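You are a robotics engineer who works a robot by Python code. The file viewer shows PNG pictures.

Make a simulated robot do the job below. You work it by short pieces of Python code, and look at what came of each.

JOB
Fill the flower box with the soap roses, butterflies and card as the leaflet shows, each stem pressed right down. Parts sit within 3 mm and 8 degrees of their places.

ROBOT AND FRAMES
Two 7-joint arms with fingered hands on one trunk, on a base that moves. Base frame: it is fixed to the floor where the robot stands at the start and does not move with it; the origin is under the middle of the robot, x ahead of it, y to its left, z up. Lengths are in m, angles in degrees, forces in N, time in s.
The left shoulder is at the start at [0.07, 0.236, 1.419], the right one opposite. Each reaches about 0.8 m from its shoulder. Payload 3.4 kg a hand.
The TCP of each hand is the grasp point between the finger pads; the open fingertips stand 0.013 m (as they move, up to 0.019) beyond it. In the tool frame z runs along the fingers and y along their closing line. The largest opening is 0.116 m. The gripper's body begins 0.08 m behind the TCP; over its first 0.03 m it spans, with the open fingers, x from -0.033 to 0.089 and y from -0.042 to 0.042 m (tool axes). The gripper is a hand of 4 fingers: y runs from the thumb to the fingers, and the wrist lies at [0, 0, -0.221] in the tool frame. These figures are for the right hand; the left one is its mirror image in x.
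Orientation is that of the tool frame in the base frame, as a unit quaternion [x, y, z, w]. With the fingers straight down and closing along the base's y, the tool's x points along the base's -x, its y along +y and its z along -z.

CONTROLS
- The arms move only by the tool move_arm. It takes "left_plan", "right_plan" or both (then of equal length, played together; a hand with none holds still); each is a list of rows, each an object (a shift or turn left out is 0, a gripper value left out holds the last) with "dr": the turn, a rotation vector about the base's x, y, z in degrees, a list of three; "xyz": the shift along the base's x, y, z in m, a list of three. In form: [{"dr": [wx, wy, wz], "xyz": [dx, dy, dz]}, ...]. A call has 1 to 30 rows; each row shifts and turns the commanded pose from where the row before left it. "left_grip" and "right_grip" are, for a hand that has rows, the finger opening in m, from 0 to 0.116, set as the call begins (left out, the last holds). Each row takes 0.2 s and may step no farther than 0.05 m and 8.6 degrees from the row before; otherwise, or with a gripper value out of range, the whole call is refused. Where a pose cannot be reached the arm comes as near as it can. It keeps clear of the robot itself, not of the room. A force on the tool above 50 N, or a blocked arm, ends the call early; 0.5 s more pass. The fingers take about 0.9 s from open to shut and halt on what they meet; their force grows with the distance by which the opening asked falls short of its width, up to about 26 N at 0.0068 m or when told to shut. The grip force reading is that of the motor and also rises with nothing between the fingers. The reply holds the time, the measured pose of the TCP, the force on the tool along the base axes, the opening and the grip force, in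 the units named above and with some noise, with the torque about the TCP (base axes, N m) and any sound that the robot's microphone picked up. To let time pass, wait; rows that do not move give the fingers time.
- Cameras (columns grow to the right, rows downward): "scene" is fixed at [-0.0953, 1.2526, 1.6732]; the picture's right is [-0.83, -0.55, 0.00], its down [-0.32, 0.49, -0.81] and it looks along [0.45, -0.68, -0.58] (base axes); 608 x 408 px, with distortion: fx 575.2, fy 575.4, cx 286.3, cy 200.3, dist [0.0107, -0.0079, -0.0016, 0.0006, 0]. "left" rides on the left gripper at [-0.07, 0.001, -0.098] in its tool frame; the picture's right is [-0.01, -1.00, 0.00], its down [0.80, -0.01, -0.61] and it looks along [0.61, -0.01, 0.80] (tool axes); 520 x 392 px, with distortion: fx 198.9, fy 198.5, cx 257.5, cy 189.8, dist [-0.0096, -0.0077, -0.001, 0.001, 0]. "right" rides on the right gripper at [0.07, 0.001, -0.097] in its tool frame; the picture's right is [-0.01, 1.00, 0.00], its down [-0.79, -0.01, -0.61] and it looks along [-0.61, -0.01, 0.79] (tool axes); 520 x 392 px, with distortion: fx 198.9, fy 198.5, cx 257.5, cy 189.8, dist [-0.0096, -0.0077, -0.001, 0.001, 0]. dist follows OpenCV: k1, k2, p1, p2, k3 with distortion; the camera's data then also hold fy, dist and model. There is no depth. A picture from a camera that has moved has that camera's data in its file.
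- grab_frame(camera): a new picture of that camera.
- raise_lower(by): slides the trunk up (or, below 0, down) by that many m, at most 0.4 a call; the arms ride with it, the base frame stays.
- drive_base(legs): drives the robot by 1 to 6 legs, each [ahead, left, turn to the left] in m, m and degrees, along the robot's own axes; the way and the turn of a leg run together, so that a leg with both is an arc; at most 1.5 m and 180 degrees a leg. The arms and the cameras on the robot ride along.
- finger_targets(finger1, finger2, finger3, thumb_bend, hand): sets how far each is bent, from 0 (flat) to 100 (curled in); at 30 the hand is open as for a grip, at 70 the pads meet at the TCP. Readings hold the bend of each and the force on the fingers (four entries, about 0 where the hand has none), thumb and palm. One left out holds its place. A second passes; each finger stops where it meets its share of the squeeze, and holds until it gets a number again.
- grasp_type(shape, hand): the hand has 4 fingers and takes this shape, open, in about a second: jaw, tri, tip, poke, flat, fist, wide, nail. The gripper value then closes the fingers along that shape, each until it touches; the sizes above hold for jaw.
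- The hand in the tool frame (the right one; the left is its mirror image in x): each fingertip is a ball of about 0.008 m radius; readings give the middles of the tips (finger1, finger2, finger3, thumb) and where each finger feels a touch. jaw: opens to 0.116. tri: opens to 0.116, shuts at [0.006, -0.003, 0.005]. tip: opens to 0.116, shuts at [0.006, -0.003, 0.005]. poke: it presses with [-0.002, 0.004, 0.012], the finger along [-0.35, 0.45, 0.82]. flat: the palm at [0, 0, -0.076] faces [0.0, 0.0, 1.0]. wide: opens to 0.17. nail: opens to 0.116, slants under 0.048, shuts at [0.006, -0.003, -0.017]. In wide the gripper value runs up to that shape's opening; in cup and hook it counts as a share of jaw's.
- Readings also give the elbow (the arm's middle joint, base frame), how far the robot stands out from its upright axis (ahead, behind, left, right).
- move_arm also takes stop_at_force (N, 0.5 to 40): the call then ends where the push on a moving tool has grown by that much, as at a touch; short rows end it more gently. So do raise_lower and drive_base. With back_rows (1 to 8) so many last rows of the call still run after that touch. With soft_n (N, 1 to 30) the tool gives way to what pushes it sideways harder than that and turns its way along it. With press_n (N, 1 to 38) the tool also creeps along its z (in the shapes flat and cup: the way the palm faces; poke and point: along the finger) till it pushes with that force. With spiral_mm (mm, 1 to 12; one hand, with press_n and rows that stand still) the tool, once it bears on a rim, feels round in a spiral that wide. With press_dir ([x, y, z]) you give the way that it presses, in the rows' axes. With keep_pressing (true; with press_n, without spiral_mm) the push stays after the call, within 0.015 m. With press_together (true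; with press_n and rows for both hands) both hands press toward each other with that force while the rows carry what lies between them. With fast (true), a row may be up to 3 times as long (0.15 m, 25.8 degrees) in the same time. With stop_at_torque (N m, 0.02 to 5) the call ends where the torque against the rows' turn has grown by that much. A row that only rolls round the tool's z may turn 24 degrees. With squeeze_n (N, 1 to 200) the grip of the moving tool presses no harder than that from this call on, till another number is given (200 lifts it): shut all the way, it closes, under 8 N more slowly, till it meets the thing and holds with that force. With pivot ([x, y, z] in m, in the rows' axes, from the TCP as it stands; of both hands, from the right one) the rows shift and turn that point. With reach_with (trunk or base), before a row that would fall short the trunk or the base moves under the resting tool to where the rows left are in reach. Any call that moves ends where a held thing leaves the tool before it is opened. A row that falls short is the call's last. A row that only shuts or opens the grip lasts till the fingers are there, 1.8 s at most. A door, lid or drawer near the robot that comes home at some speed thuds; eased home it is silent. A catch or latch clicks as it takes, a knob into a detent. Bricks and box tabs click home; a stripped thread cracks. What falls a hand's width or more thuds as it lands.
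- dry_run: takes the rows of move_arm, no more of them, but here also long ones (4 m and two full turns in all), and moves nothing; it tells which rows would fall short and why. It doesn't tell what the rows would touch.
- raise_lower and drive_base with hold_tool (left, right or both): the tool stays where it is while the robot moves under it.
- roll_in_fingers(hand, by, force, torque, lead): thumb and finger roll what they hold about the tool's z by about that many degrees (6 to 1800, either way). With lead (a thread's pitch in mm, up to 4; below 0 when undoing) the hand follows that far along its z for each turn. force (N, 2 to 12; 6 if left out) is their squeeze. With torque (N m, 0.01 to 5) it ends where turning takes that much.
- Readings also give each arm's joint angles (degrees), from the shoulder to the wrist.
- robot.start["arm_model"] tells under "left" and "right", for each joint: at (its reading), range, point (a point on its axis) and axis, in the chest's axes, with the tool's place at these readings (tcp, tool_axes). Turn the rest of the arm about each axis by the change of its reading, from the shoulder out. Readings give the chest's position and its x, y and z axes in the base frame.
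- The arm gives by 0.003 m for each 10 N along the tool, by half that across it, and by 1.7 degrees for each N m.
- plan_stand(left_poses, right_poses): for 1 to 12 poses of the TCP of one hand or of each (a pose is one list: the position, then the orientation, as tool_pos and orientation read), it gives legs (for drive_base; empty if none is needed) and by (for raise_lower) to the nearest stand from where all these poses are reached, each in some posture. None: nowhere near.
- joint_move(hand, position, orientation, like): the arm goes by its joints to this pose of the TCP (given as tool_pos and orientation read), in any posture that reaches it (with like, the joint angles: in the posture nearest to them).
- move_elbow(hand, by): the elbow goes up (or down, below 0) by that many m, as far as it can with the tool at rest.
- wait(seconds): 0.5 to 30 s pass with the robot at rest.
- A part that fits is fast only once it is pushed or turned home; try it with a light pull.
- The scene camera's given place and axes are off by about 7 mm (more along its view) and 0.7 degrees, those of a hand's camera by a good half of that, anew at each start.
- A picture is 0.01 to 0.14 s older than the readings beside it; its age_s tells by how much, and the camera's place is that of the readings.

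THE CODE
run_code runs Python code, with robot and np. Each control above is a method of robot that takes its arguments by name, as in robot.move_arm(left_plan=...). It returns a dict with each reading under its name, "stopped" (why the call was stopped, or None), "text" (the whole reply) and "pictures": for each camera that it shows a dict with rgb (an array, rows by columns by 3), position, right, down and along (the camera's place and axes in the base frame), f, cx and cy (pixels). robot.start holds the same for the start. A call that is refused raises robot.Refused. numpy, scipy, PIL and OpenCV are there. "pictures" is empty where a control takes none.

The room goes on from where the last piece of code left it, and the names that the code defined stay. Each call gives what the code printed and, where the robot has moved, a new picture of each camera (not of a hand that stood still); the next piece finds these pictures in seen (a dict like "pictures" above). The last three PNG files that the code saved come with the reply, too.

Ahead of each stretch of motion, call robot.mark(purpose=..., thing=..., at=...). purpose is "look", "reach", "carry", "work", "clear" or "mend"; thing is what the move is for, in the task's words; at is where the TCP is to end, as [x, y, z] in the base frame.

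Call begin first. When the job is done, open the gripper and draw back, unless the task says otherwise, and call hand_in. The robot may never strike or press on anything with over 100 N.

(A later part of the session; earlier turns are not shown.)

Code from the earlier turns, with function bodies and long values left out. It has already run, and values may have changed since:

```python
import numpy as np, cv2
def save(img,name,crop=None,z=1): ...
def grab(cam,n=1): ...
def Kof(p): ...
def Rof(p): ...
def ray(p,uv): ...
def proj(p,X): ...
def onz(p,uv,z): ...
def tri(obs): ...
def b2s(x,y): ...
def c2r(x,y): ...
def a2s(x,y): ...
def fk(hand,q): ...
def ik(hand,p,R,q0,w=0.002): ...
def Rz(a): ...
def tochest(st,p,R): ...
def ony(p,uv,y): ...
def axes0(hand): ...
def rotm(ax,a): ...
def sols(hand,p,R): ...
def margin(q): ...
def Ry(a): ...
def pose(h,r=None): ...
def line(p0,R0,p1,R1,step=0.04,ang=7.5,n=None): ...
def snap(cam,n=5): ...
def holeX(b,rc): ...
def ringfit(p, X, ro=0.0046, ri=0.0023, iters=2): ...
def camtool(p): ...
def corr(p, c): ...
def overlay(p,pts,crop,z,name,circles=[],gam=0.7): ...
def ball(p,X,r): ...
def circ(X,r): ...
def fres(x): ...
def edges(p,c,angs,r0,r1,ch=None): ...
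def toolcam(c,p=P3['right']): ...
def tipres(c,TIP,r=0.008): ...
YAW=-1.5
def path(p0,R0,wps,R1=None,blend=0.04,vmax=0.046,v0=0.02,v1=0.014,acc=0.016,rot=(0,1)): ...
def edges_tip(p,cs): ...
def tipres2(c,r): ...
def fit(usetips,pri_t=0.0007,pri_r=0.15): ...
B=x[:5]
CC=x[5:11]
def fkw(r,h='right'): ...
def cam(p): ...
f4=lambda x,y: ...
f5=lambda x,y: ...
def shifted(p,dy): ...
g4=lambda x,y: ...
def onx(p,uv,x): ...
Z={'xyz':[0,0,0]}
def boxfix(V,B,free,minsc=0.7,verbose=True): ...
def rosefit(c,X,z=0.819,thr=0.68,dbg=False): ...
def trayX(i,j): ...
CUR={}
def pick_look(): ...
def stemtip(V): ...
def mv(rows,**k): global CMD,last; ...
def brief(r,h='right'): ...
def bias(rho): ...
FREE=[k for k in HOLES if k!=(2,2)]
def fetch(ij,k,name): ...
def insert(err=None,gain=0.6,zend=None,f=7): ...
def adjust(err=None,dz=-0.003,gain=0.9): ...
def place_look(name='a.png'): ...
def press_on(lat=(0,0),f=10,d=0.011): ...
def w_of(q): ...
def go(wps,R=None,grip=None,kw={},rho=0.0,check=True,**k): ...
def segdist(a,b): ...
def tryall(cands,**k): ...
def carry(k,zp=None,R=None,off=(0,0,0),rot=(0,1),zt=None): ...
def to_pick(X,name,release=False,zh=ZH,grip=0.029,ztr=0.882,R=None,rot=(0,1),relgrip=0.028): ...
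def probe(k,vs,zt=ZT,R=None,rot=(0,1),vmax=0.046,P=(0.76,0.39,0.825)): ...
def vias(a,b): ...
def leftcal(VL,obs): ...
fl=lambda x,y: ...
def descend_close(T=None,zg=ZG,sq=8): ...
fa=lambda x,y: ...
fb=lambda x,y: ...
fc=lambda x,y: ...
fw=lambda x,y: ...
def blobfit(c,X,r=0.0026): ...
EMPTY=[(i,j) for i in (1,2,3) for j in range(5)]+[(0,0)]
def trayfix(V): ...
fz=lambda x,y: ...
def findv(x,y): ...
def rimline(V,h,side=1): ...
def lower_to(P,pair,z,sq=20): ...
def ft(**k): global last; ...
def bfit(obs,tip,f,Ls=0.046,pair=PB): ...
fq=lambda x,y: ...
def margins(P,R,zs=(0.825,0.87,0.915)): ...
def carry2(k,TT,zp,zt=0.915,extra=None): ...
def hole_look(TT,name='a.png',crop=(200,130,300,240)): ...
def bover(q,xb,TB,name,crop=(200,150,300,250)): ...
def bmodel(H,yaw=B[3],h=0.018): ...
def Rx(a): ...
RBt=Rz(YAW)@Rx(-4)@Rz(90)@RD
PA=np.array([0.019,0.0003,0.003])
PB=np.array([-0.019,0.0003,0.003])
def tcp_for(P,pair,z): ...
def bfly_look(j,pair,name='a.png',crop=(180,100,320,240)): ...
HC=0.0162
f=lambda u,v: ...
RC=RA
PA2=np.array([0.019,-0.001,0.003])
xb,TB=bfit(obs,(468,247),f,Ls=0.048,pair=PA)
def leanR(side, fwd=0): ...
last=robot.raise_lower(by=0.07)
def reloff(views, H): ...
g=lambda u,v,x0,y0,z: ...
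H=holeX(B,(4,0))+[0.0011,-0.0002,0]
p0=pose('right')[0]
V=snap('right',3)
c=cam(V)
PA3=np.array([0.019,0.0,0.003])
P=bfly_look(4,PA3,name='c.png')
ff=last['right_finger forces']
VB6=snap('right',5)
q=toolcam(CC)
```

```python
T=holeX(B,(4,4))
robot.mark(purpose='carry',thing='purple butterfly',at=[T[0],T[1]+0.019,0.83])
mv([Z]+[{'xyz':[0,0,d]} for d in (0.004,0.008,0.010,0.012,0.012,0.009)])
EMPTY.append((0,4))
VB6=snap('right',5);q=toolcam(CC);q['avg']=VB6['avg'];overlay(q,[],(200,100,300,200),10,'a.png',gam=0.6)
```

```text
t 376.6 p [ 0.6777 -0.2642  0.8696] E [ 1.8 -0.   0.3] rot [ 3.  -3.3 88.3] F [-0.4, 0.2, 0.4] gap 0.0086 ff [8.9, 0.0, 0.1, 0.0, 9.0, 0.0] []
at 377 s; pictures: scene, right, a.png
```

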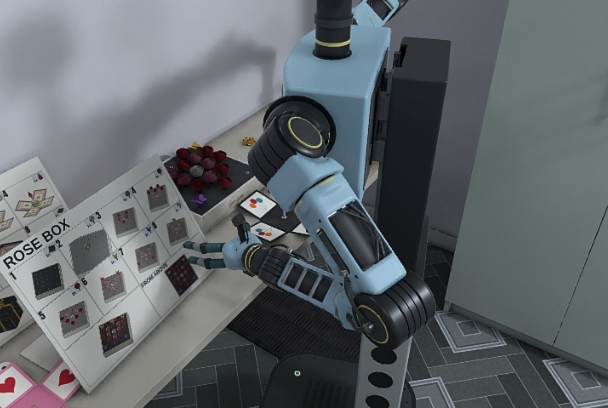

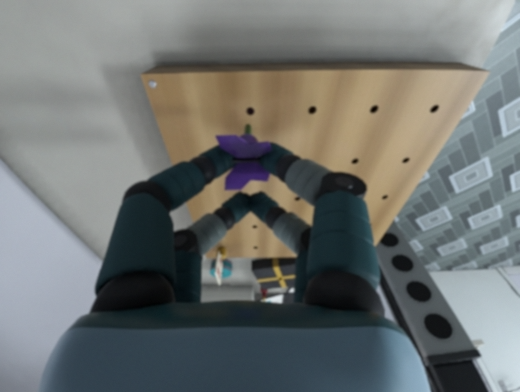

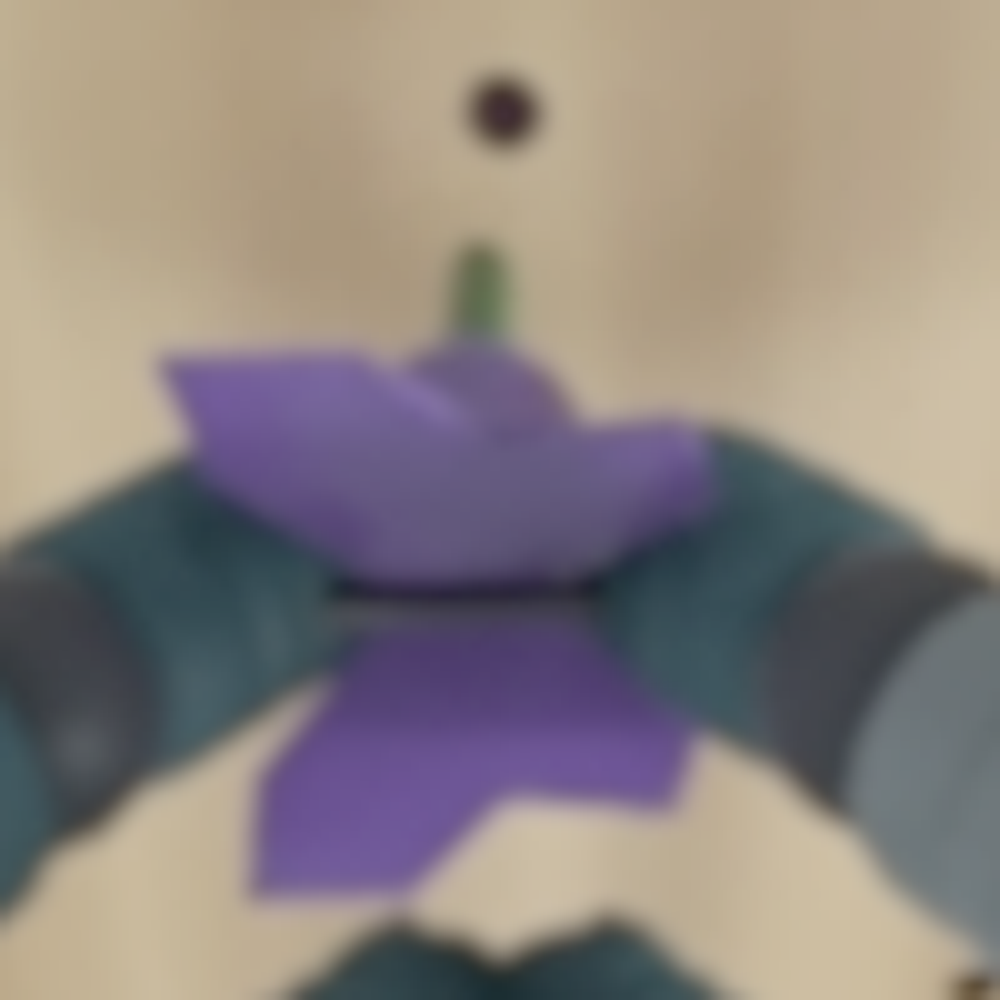

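```python
obs={('ft',-1):(156,357),('fs',-1):(370,352),('ho',-1):(695,417),('hi',-1):(722,500),('ft',1):(246,900),('fs',1):(415,898),('ho',1):(678,810),('hi',1):(698,740)}
xb,TB=bfit(obs,(480,243),f,Ls=0.047,pair=PA)
TT=onz(toolcam(CC),f(480,243),0.047)[0];print(TT)
carry2((4,4),TT,0.872)
hole_look(TT,'a.png',crop=(200,80,310,200))
L=snap('left',3);H=holeX(B,(4,4));u=proj(L,H)[0];print(u);cl=(int(u[0])-45,int(u[1])-55,int(u[0])+45,int(u[1])+25);save(L['rgb'],'b.png',crop=cl,z=10)
```

```text
body [19.1 -0.5 -1.3] rot xyz(butterfly axes) [-3.9 -0.6 -0.8] +- [0.6 0.3 0.3] L 0.049 tip [22.4 -0.9 47.5] rms 1.24
[ 0.0228 -0.0009  0.047 ]
t 380.5 p [0.7356 0.1976 0.8727] E [ 1.   1.  -1.2] rot [ 3.2 -3.2 88.3] F [-0.1, 0.7, 0.2] gap 0.0085 ff [8.7, 0.0, 0.0, 0.0, 8.8, 0.1] []
   q [  38.   84.  -64.  129. -110.   69.   66.]
    every row is in reach
   (0, 2) [2.3 1.4] 0.76
   (4, 4) [0.5 0.1] 0.83
tip-hole [-1.5  0.6 11.7]
[423.1308  96.3129]
at 381 s; pictures: scene, right, a.png, b.png
```

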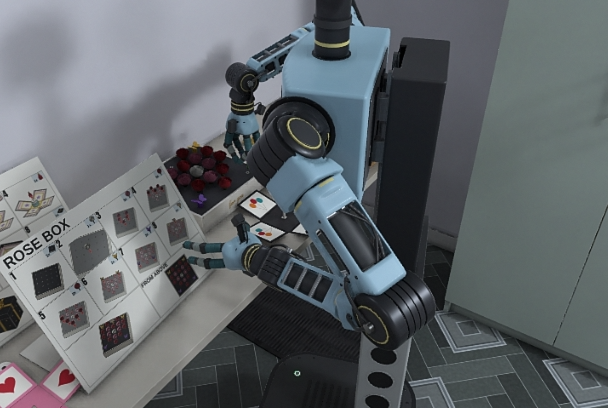

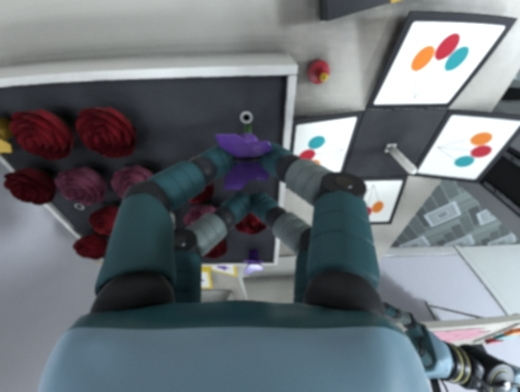

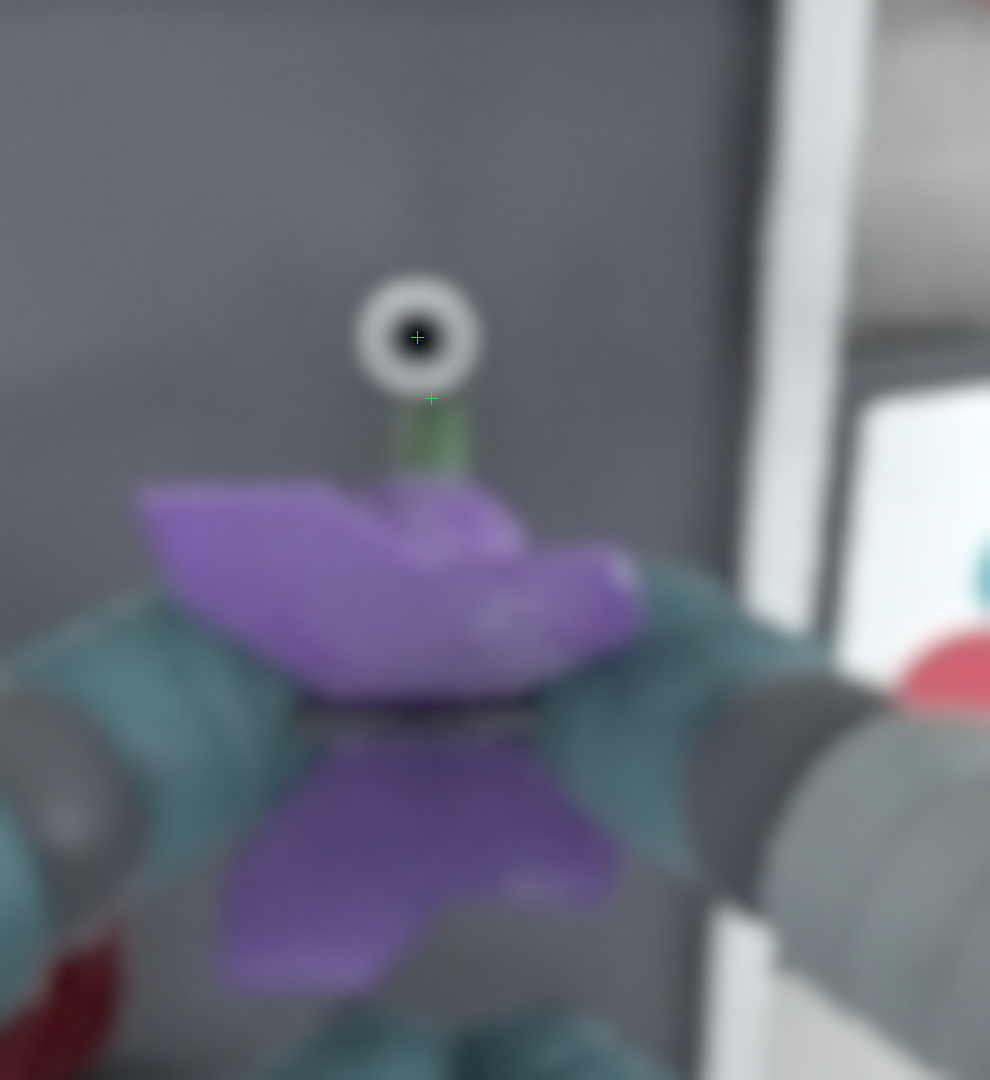

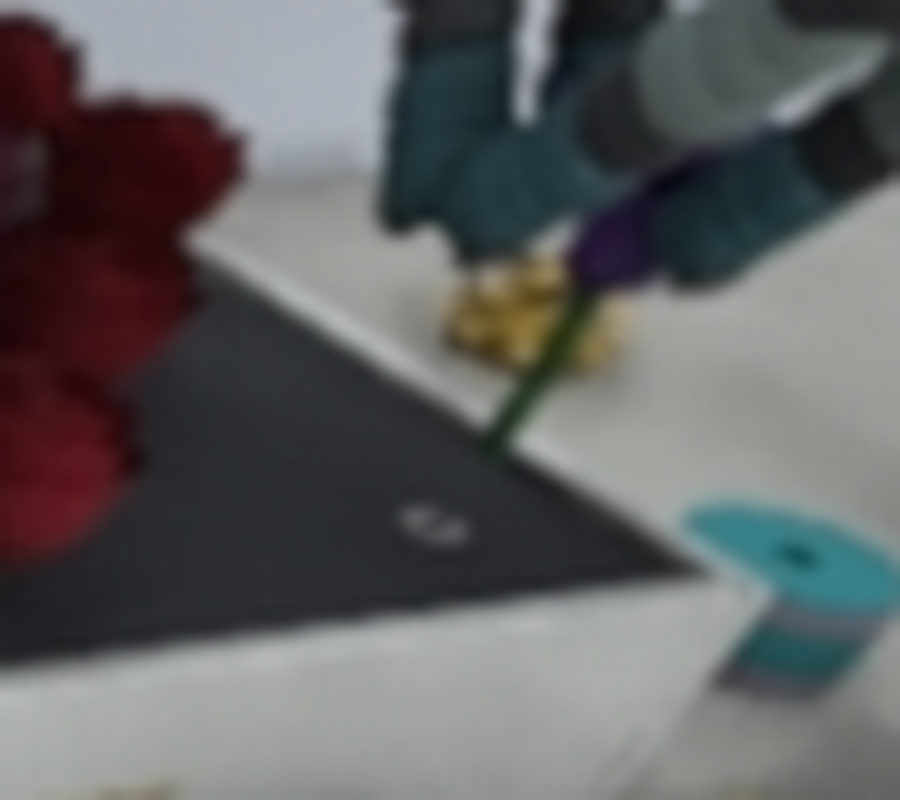

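```python
cR_=cam(CUR['Vh'])
d=reloff([(cR_,g(417,337,200,80,9),g(431,398,200,80,9),1),(L,g(434,526,cl[0],cl[1],10),g(487,455,cl[0],cl[1],10),1)],H)
e=(d+CUR['err'])/2;print(e)
mv([{'xyz':[-e[0]*0.7,-e[1]*0.7,-0.004]},{'xyz':[-e[0]*0.3,-e[1]*0.3,-0.004]}],stop_at_force=3)
hole_look(TT,'a.png',crop=(200,80,310,200))
L=snap('left',3);save(L['rgb'],'b.png',crop=cl,z=10)
```

```text
tip-hole [-1.5  0.2 12.8] res [-0.1   0.06  0.18  0.19]
[-0.0015  0.0004  0.0123]
t 381.4 p [0.7372 0.1964 0.8629] E [0.9 1.8 0.6] rot [ 3.2 -3.2 88.3] F [0.7, 0.0, 0.2] gap 0.0085 ff [8.8, 0.0, 0.1, 0.0, 8.8, 0.1] []
   (0, 2) [0.3 0.3] 0.76
   (4, 4) [-0.1 -0.5] 0.74
tip-hole [0.5 0.  1.9]
at 381 s; pictures: scene, right, a.png, b.png
```

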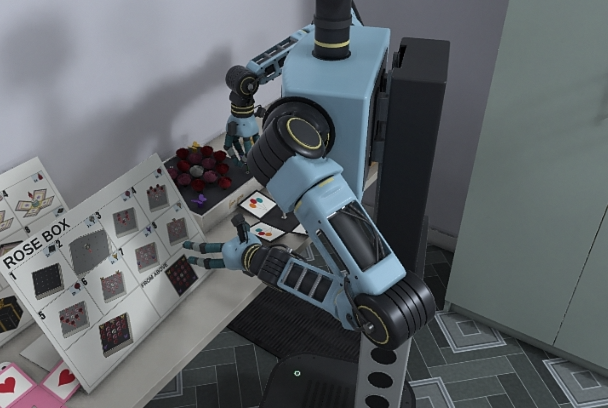

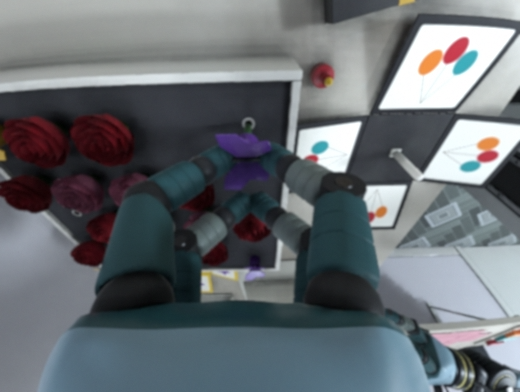

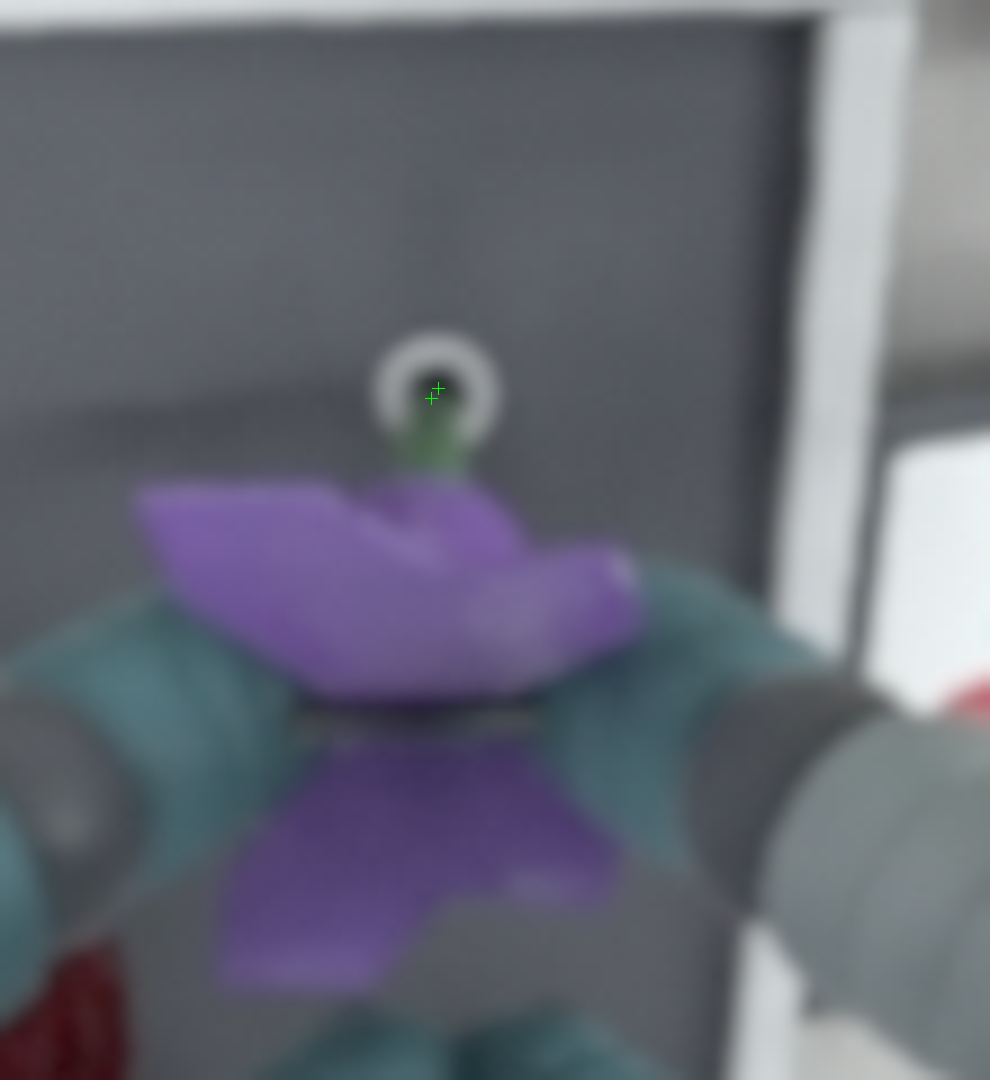

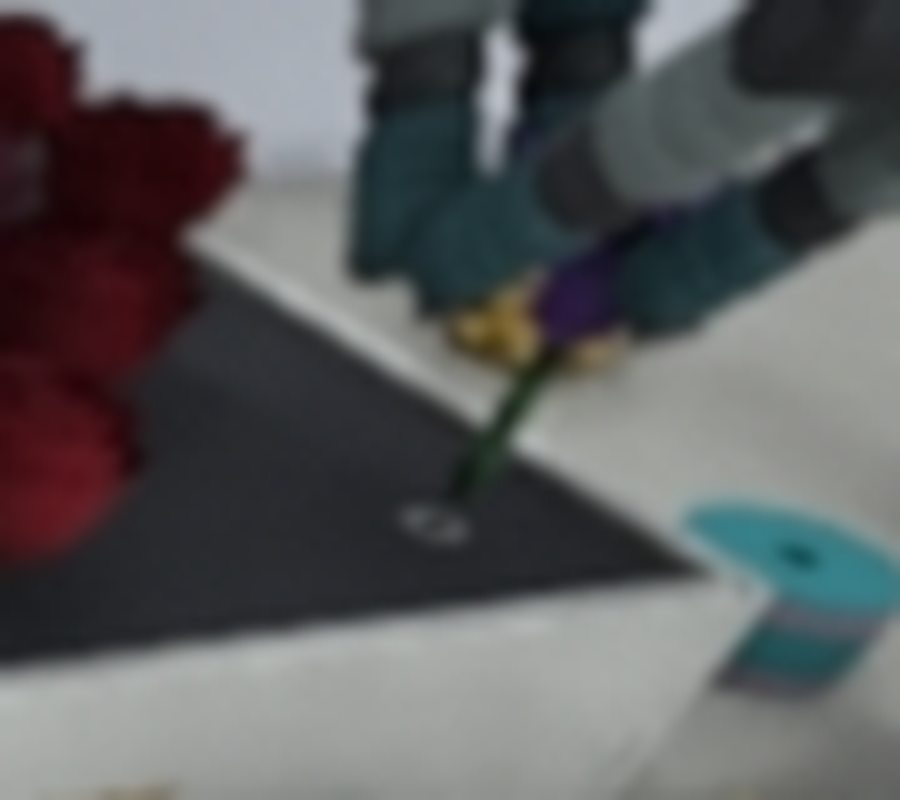

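```python
H=holeX(B,(4,4))+[0,-0.0003,0]
p,R=pose('right');body=p+R@xb[:3];print((body-H)*1000)
mv([{'xyz':[-0.0003,0.0004,-0.003]}]+[{'xyz':[0,0,-0.003]}]*6,stop_at_force=5)
p,R=pose('right');body=p+R@xb[:3];print((body-H)*1000)
V=snap('right',4);c=cam(V)
overlay(c,[],(160,100,320,260),6,'a.png',bmodel(H,B[3],body[2]-H[2]),gam=0.6)
L=snap('left',3);save(L['rgb'],'b.png',crop=cl,z=10)
```

```text
[ 0.043  -0.0176 50.423 ]
t 383.2 p [0.7371 0.1974 0.842 ] E [0.7 1.2 0.5] rot [ 3.2 -3.3 88.3] F [0.6, -0.7, 0.5] gap 0.0085 ff [8.7, 0.0, 0.0, 0.0, 9.3, 0.0] []
[-0.0579  0.9825 29.4962]
at 383 s; pictures: scene, right, a.png, b.png
```

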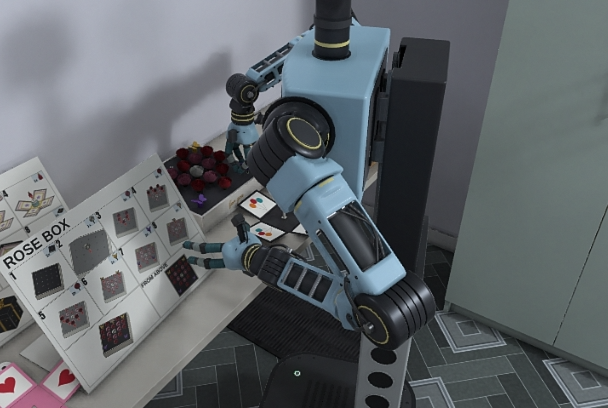

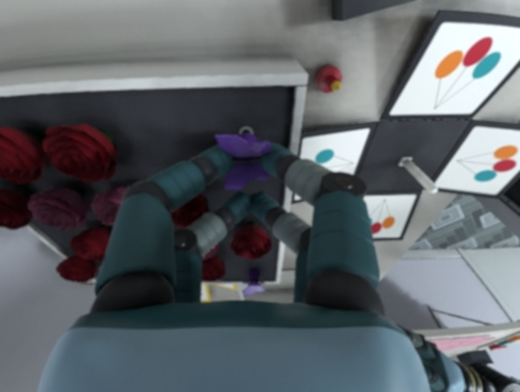

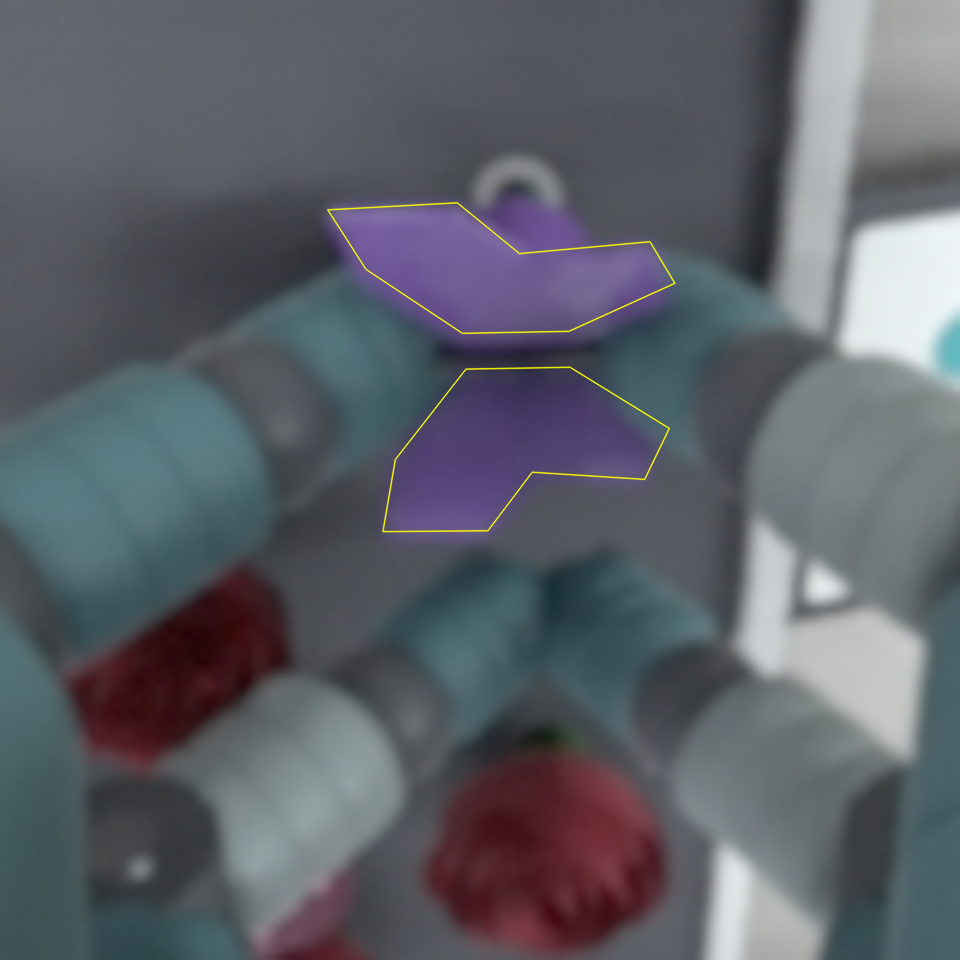

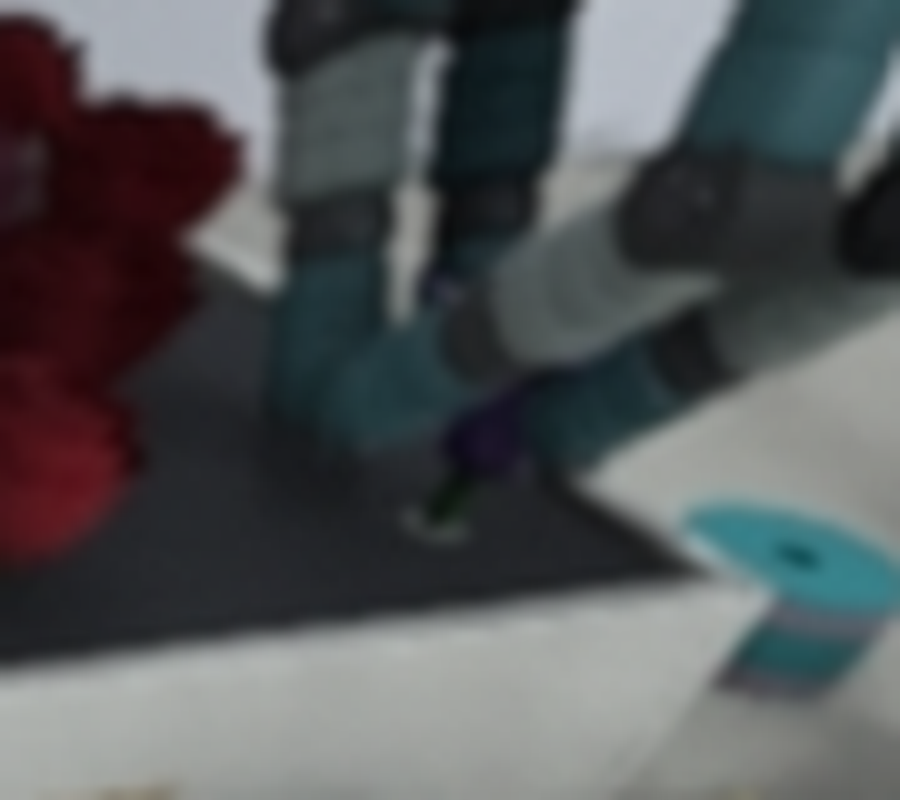

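```python
robot.mark(purpose='work',thing='purple butterfly',at=[0.737,0.197,0.831])
r=mv([{'xyz':[0,-0.0005,-0.002]},{'xyz':[0,0,-0.001]}],right_grip=0,squeeze_n=18)
r=mv([{'xyz':[0,0,-0.003]}]*6,stop_at_force=15)
print(r['stopped'],[l for l in r['text'].split('\n') if 'heard' in l], r['right_fingertips'])
V=snap('right',4);c=cam(V)
overlay(c,[],(160,100,320,260),6,'a.png',bmodel(H,B[3],0.0206),gam=0.6)
```

```text
t 383.9 p [0.7376 0.198  0.8376] E [0.2 0.1 1.9] rot [ 3.2 -3.2 88.3] F [-0.1, -0.2, -0.2] gap 0.0085 ff [15.8, 0.1, 0.0, 0.1, 15.8, 0.1] []
t 385.8 p [0.7362 0.1981 0.8304] E [ 1.6 -0.   0. ] rot [ 3.  -3.2 88.3] F [-0.6, 0.1, 3.4] gap 0.0094 ff [18.5, 0.0, 0.0, 0.0, 17.8, 0.0] ['heard: snap', 'stopped in row 6 (right hand): the force on the tool changed']
stopped in row 6 (right hand): the force on the tool changed by as much as was asked; the commanded pose now lies on the row's line, as far along as the tool got ['heard: snap'] [[0.0185, 0.0112, 0.0035], [-0.0189, 0.0062, 0.0039], [-0.0189, -0.0032, 0.003], [0.0172, -0.0132, 0.0034]]
at 386 s; pictures: scene, right, a.png
```

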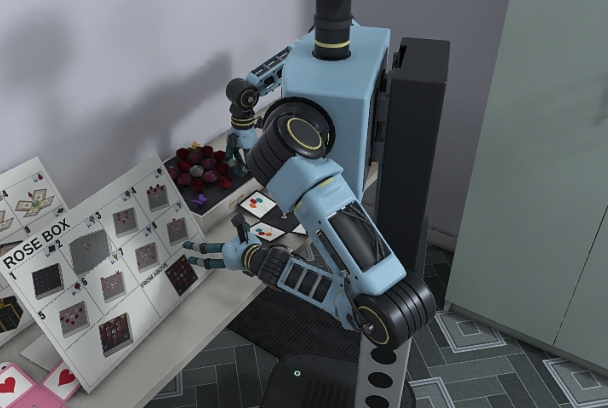

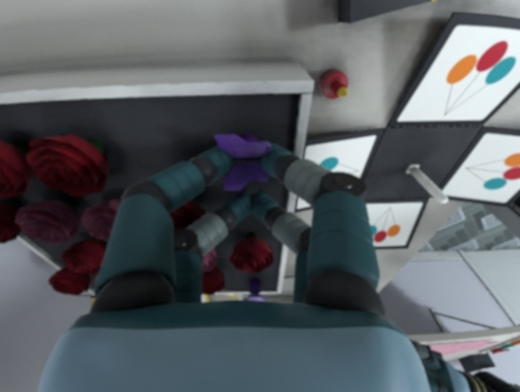

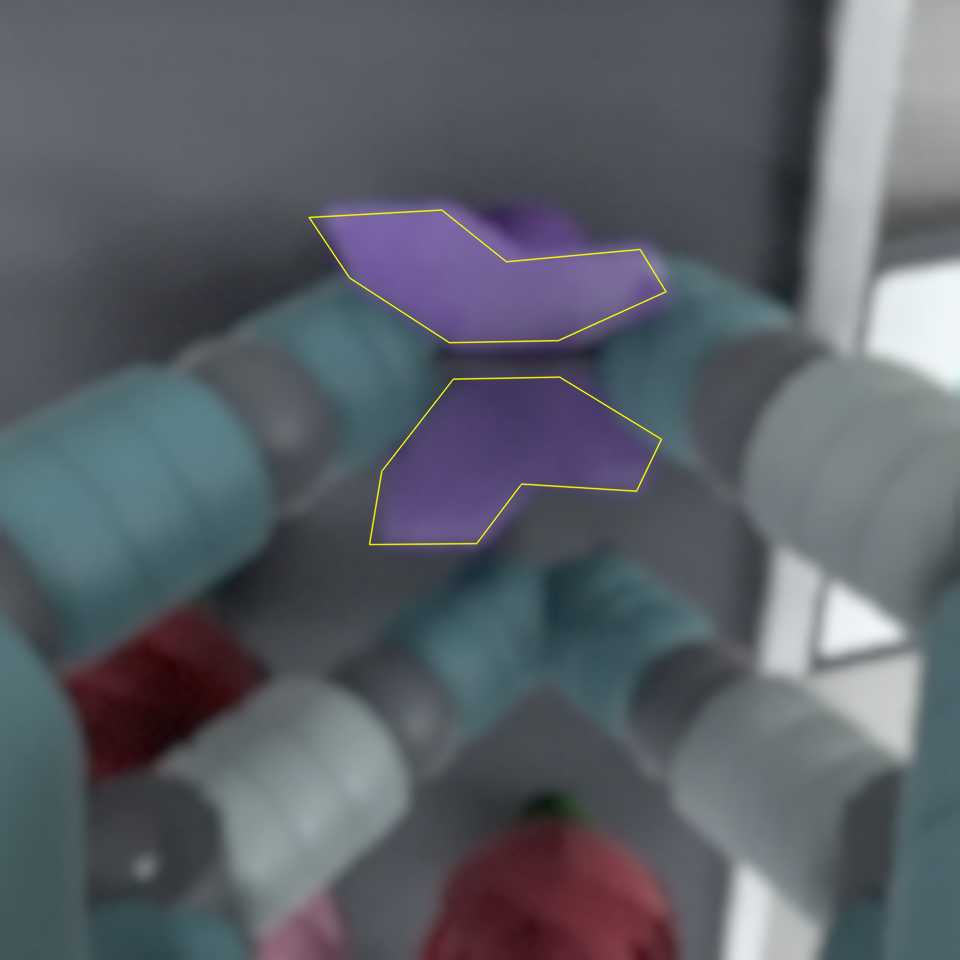

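```python
FREE.remove((4,4))
p0=pose('right')[0]
robot.mark(purpose='clear',thing='purple butterfly',at=[p0[0],p0[1],0.87])
ft(finger1=59,thumb_bend=59)
CMD=pose('right')[0]+np.array([0.001,0,0.001])
assert max(last['right_finger forces'])<1
mv([{'xyz':[0,0,0.008]},{'xyz':[0,0,0.016]},{'xyz':[0,0,0.016]}])
V=snap('right',4);c=cam(V)
overlay(c,[],(190,70,320,200),7,'b.png',bmodel(H,B[3],0.0206),gam=0.6)
RC=RBt;P=trayX(-1,0);print(P)
X=tcp_for(P,PB,0.858)
to_pick(X,'card',R=RC,zh=X[2],ztr=0.89,grip=0.033)
VC=snap('right',5);d=trayfix(VC);c=cam(VC);P=trayX(-1,0)+[d[0],d[1],0];zs=0.794+d[2]
def cmodel(P,yaw=YAW):
    T=lambda Q:P+(Rz(yaw)@np.array(Q,float).T).T
    return [T([[0,-0.02,0.019],[0,0.02,0.019],[0,0.02,0.051],[0,-0.02,0.051],[0,-0.02,0.019]]),T(circ([0,0,0],0.007))]
overlay(c,[],(190,110,320,240),7,'a.png',cmodel(P+[0,0,zs]),gam=0.7)
```

```text
t 386.9 p [0.7372 0.1968 0.8288] E [0.6 1.3 1.6] rot [ 3.2 -3.3 88.3] F [0.3, -0.4, 0.4] gap 0.0323 ff [0.0, 0.1, 0.1, 0.0, 0.0, 0.0] []
    [[0.0186, 0.0237, 0.0037], [-0.0189, 0.0062, 0.0039], [-0.0189, -0.0032, 0.003], [0.0175, -0.0234, 0.0045]] [59.0, 71.0, 72.0, 59.0] None 0.0
t 388.2 p [0.7366 0.1978 0.8711] E [ 1.6 -1.  -1.3] rot [ 3.2 -3.3 88.3] F [-0.5, -0.3, -0.2] gap 0.0322 ff [0.1, 0.0, 0.1, 0.0, 0.0, 0.1] []
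[ 0.7361 -0.0722  0.    ]
t 390.7 p [ 0.7313 -0.0887  0.8611] E [ 4.6 -0.7  0.7] rot [-2.7  3.3 88.4] F [-0.5, 0.1, 0.4] gap 0.0344 ff [0.0, 0.0, 0.0, 0.1, 0.0, 0.0] []
   q [ 33. 111. -78. 106. -86.  46.  17.]
tray holes 10 off [-0.4 -0.3 -0.9] rms px 0.17
at 391 s; pictures: scene, right, b.png, a.png
```

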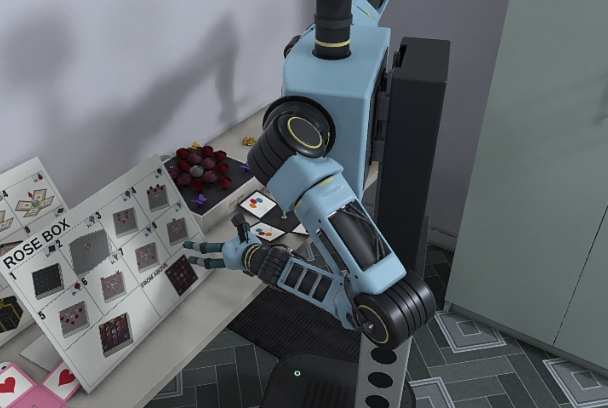

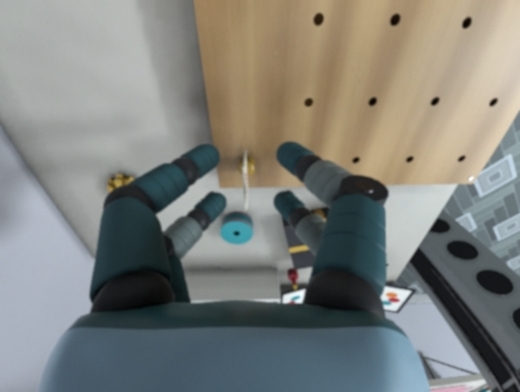

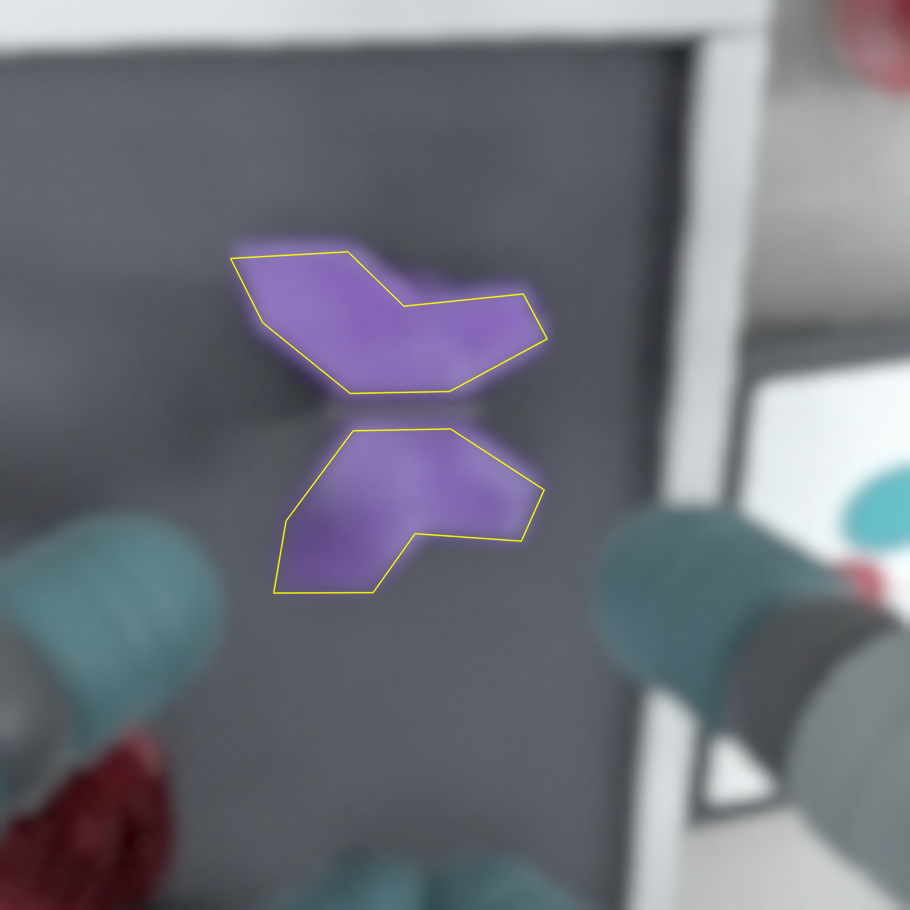

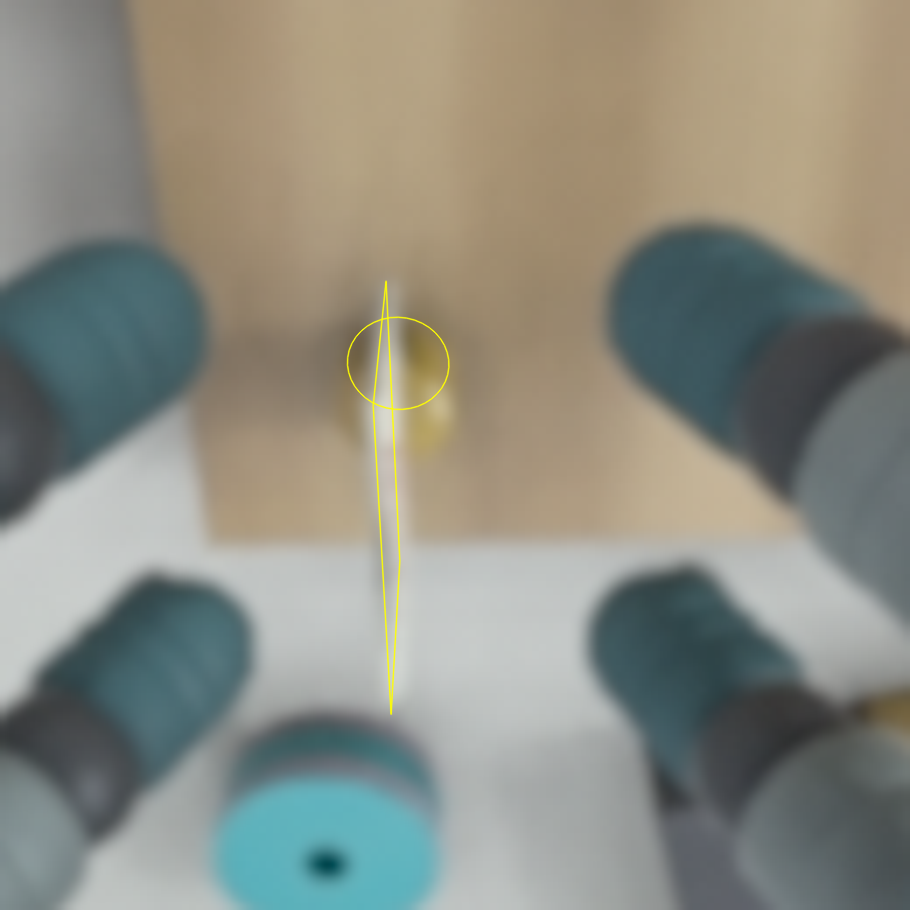

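```python
print(last['right_fingertips'])
PB3=np.array([-0.019,0.0,0.003])
lower_to(P,PB3,zs+0.042,sq=12)
def card_look(name='a.png'):
    global P,zs,VC
    VC=snap('right',5);d=trayfix(VC);c=cam(VC);P=trayX(-1,0)+[d[0],d[1],0];zs=0.794+d[2]
    pp=c['tcp']+c['Rt']@PB3;print('pair - card',np.round((pp-P)[:2]*1000,1),'height',round(pp[2]-zs,4))
    overlay(c,[],(190,130,320,260),7,name,cmodel(P+[0,0,zs]),gam=0.7)
card_look()
```

```text
[[0.0191, 0.0247, 0.0057], [-0.0181, 0.0248, 0.0047], [-0.0196, -0.0241, 0.0051], [0.0186, -0.0243, 0.0037]]
t 392.2 p [ 0.7357 -0.0921  0.8383] E [2.7 0.8 1.5] rot [-2.7  3.4 88.5] F [-0.4, -0.3, 0.0] gap 0.0344 ff [0.0, 0.0, 0.0, 0.0, 0.0, 0.0] []
tray holes 8 off [-0.4 -1.4 -1.6] rms px 0.14
pair - card [0.4 0.2] height 0.0416
at 392 s; pictures: scene, right, a.png
```

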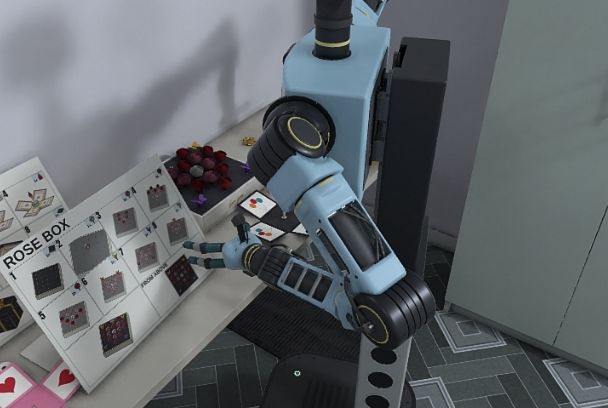

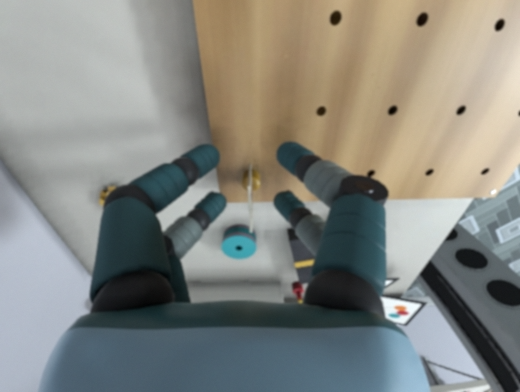

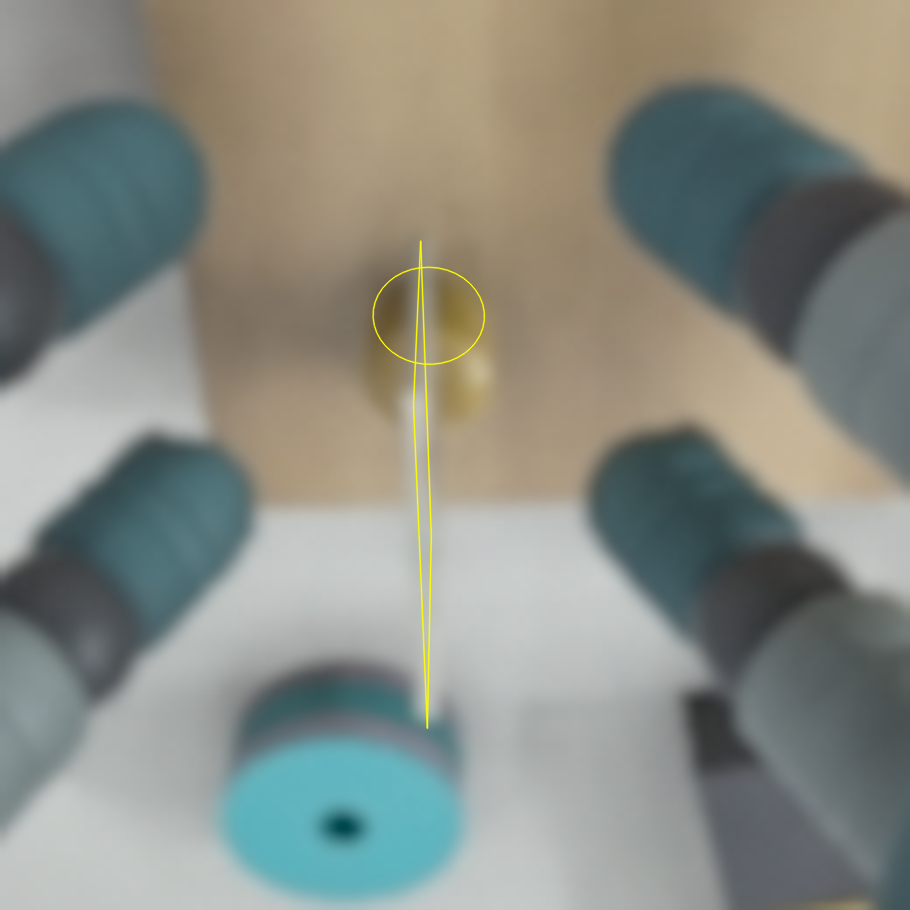

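```python
ft(finger2=85,finger3=85)
card_look()
```

```text
t 393.4 p [ 0.7358 -0.0921  0.8384] E [2.6 0.8 1.4] rot [-2.9  3.4 88.6] F [0.0, 0.7, 0.4] gap 0.034 ff [0.1, 3.8, 3.6, 0.0, 0.0, 0.0] []
    [[0.0191, 0.0247, 0.0057], [-0.0184, 0.0068, -0.0009], [-0.0192, -0.0071, -0.0003], [0.0186, -0.0243, 0.0037]] [58.0, 72.0, 72.0, 58.0] [None, [-0.0191, 0.0015, -0.001], [-0.0196, -0.0012, -0.0004], None] 3.7
tray holes 8 off [-0.5 -1.2 -1.2] rms px 0.12
pair - card [0.6 0. ] height 0.0414
at 393 s; pictures: scene, a.png
```

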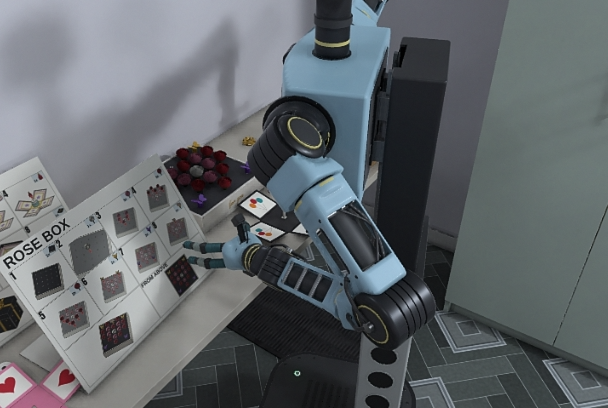

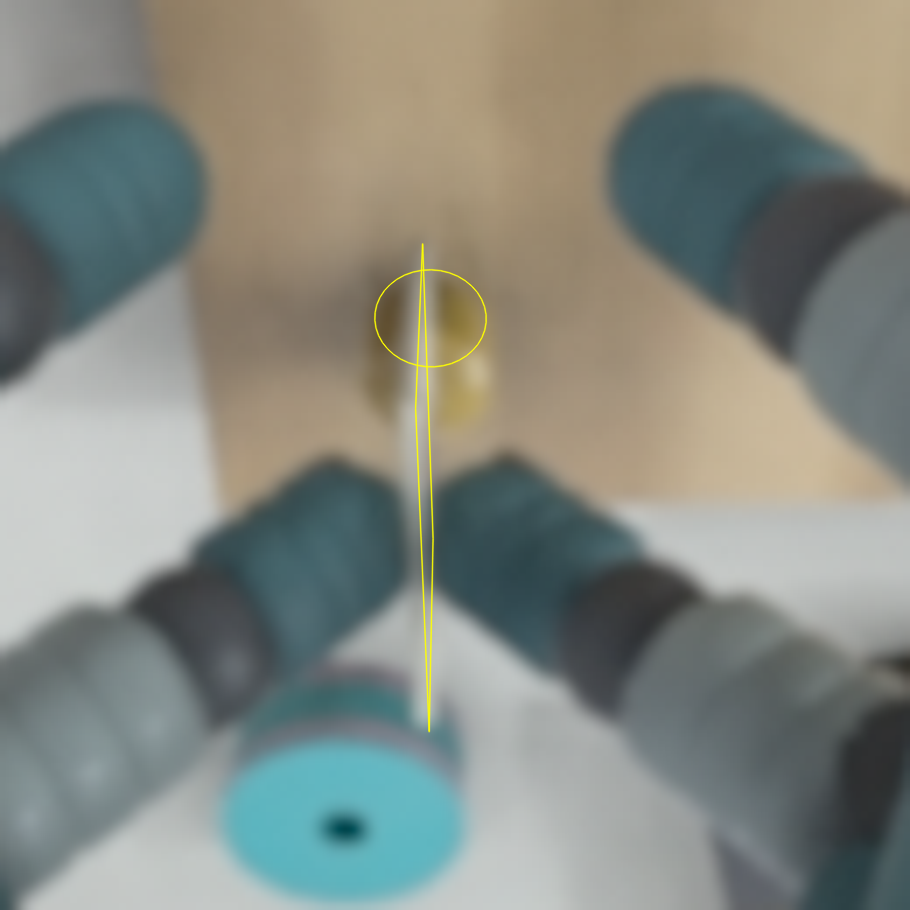

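```python
T=holeX(B,(0,2))
robot.mark(purpose='carry',thing='card',at=[T[0],T[1]-0.019,0.858])
mv([Z]+[{'xyz':[0,0,d]} for d in (0.004,0.008,0.010,0.012,0.012,0.009)])
print(last['right_fingertips'])
VC2=snap('right',5);q=toolcam(CC);q['avg']=VC2['avg']
c0=cam(VC);toT=lambda W:(np.array(W)-c0['tcp'])@c0['Rt']
CM=[toT(w) for w in cmodel(P+[0,0,zs])]+[toT([P+[0,0,zs],P+[0,0,zs-0.028]])];print(CM[-1])
overlay(q,[],(200,130,310,240),9,'a.png',CM,gam=0.7)
overlay(q,[],(225,140,275,190),18,'b.png',[],gam=0.7)
```

```text
t 395.3 p [ 0.7354 -0.0922  0.8957] E [ 3.   0.9 -0.9] rot [-3.   3.3 88.6] F [-0.7, -0.9, -0.4] gap 0.034 ff [0.1, 4.3, 4.3, 0.1, 0.0, 0.0] []
[[0.0191, 0.0247, 0.0057], [-0.0184, 0.0068, -0.0009], [-0.0192, -0.0071, -0.0003], [0.0186, -0.0243, 0.0037]]
[[-0.0217  0.0003  0.0443]
 [-0.0236  0.0002  0.0722]]
at 395 s; pictures: scene, right, a.png, b.png
```

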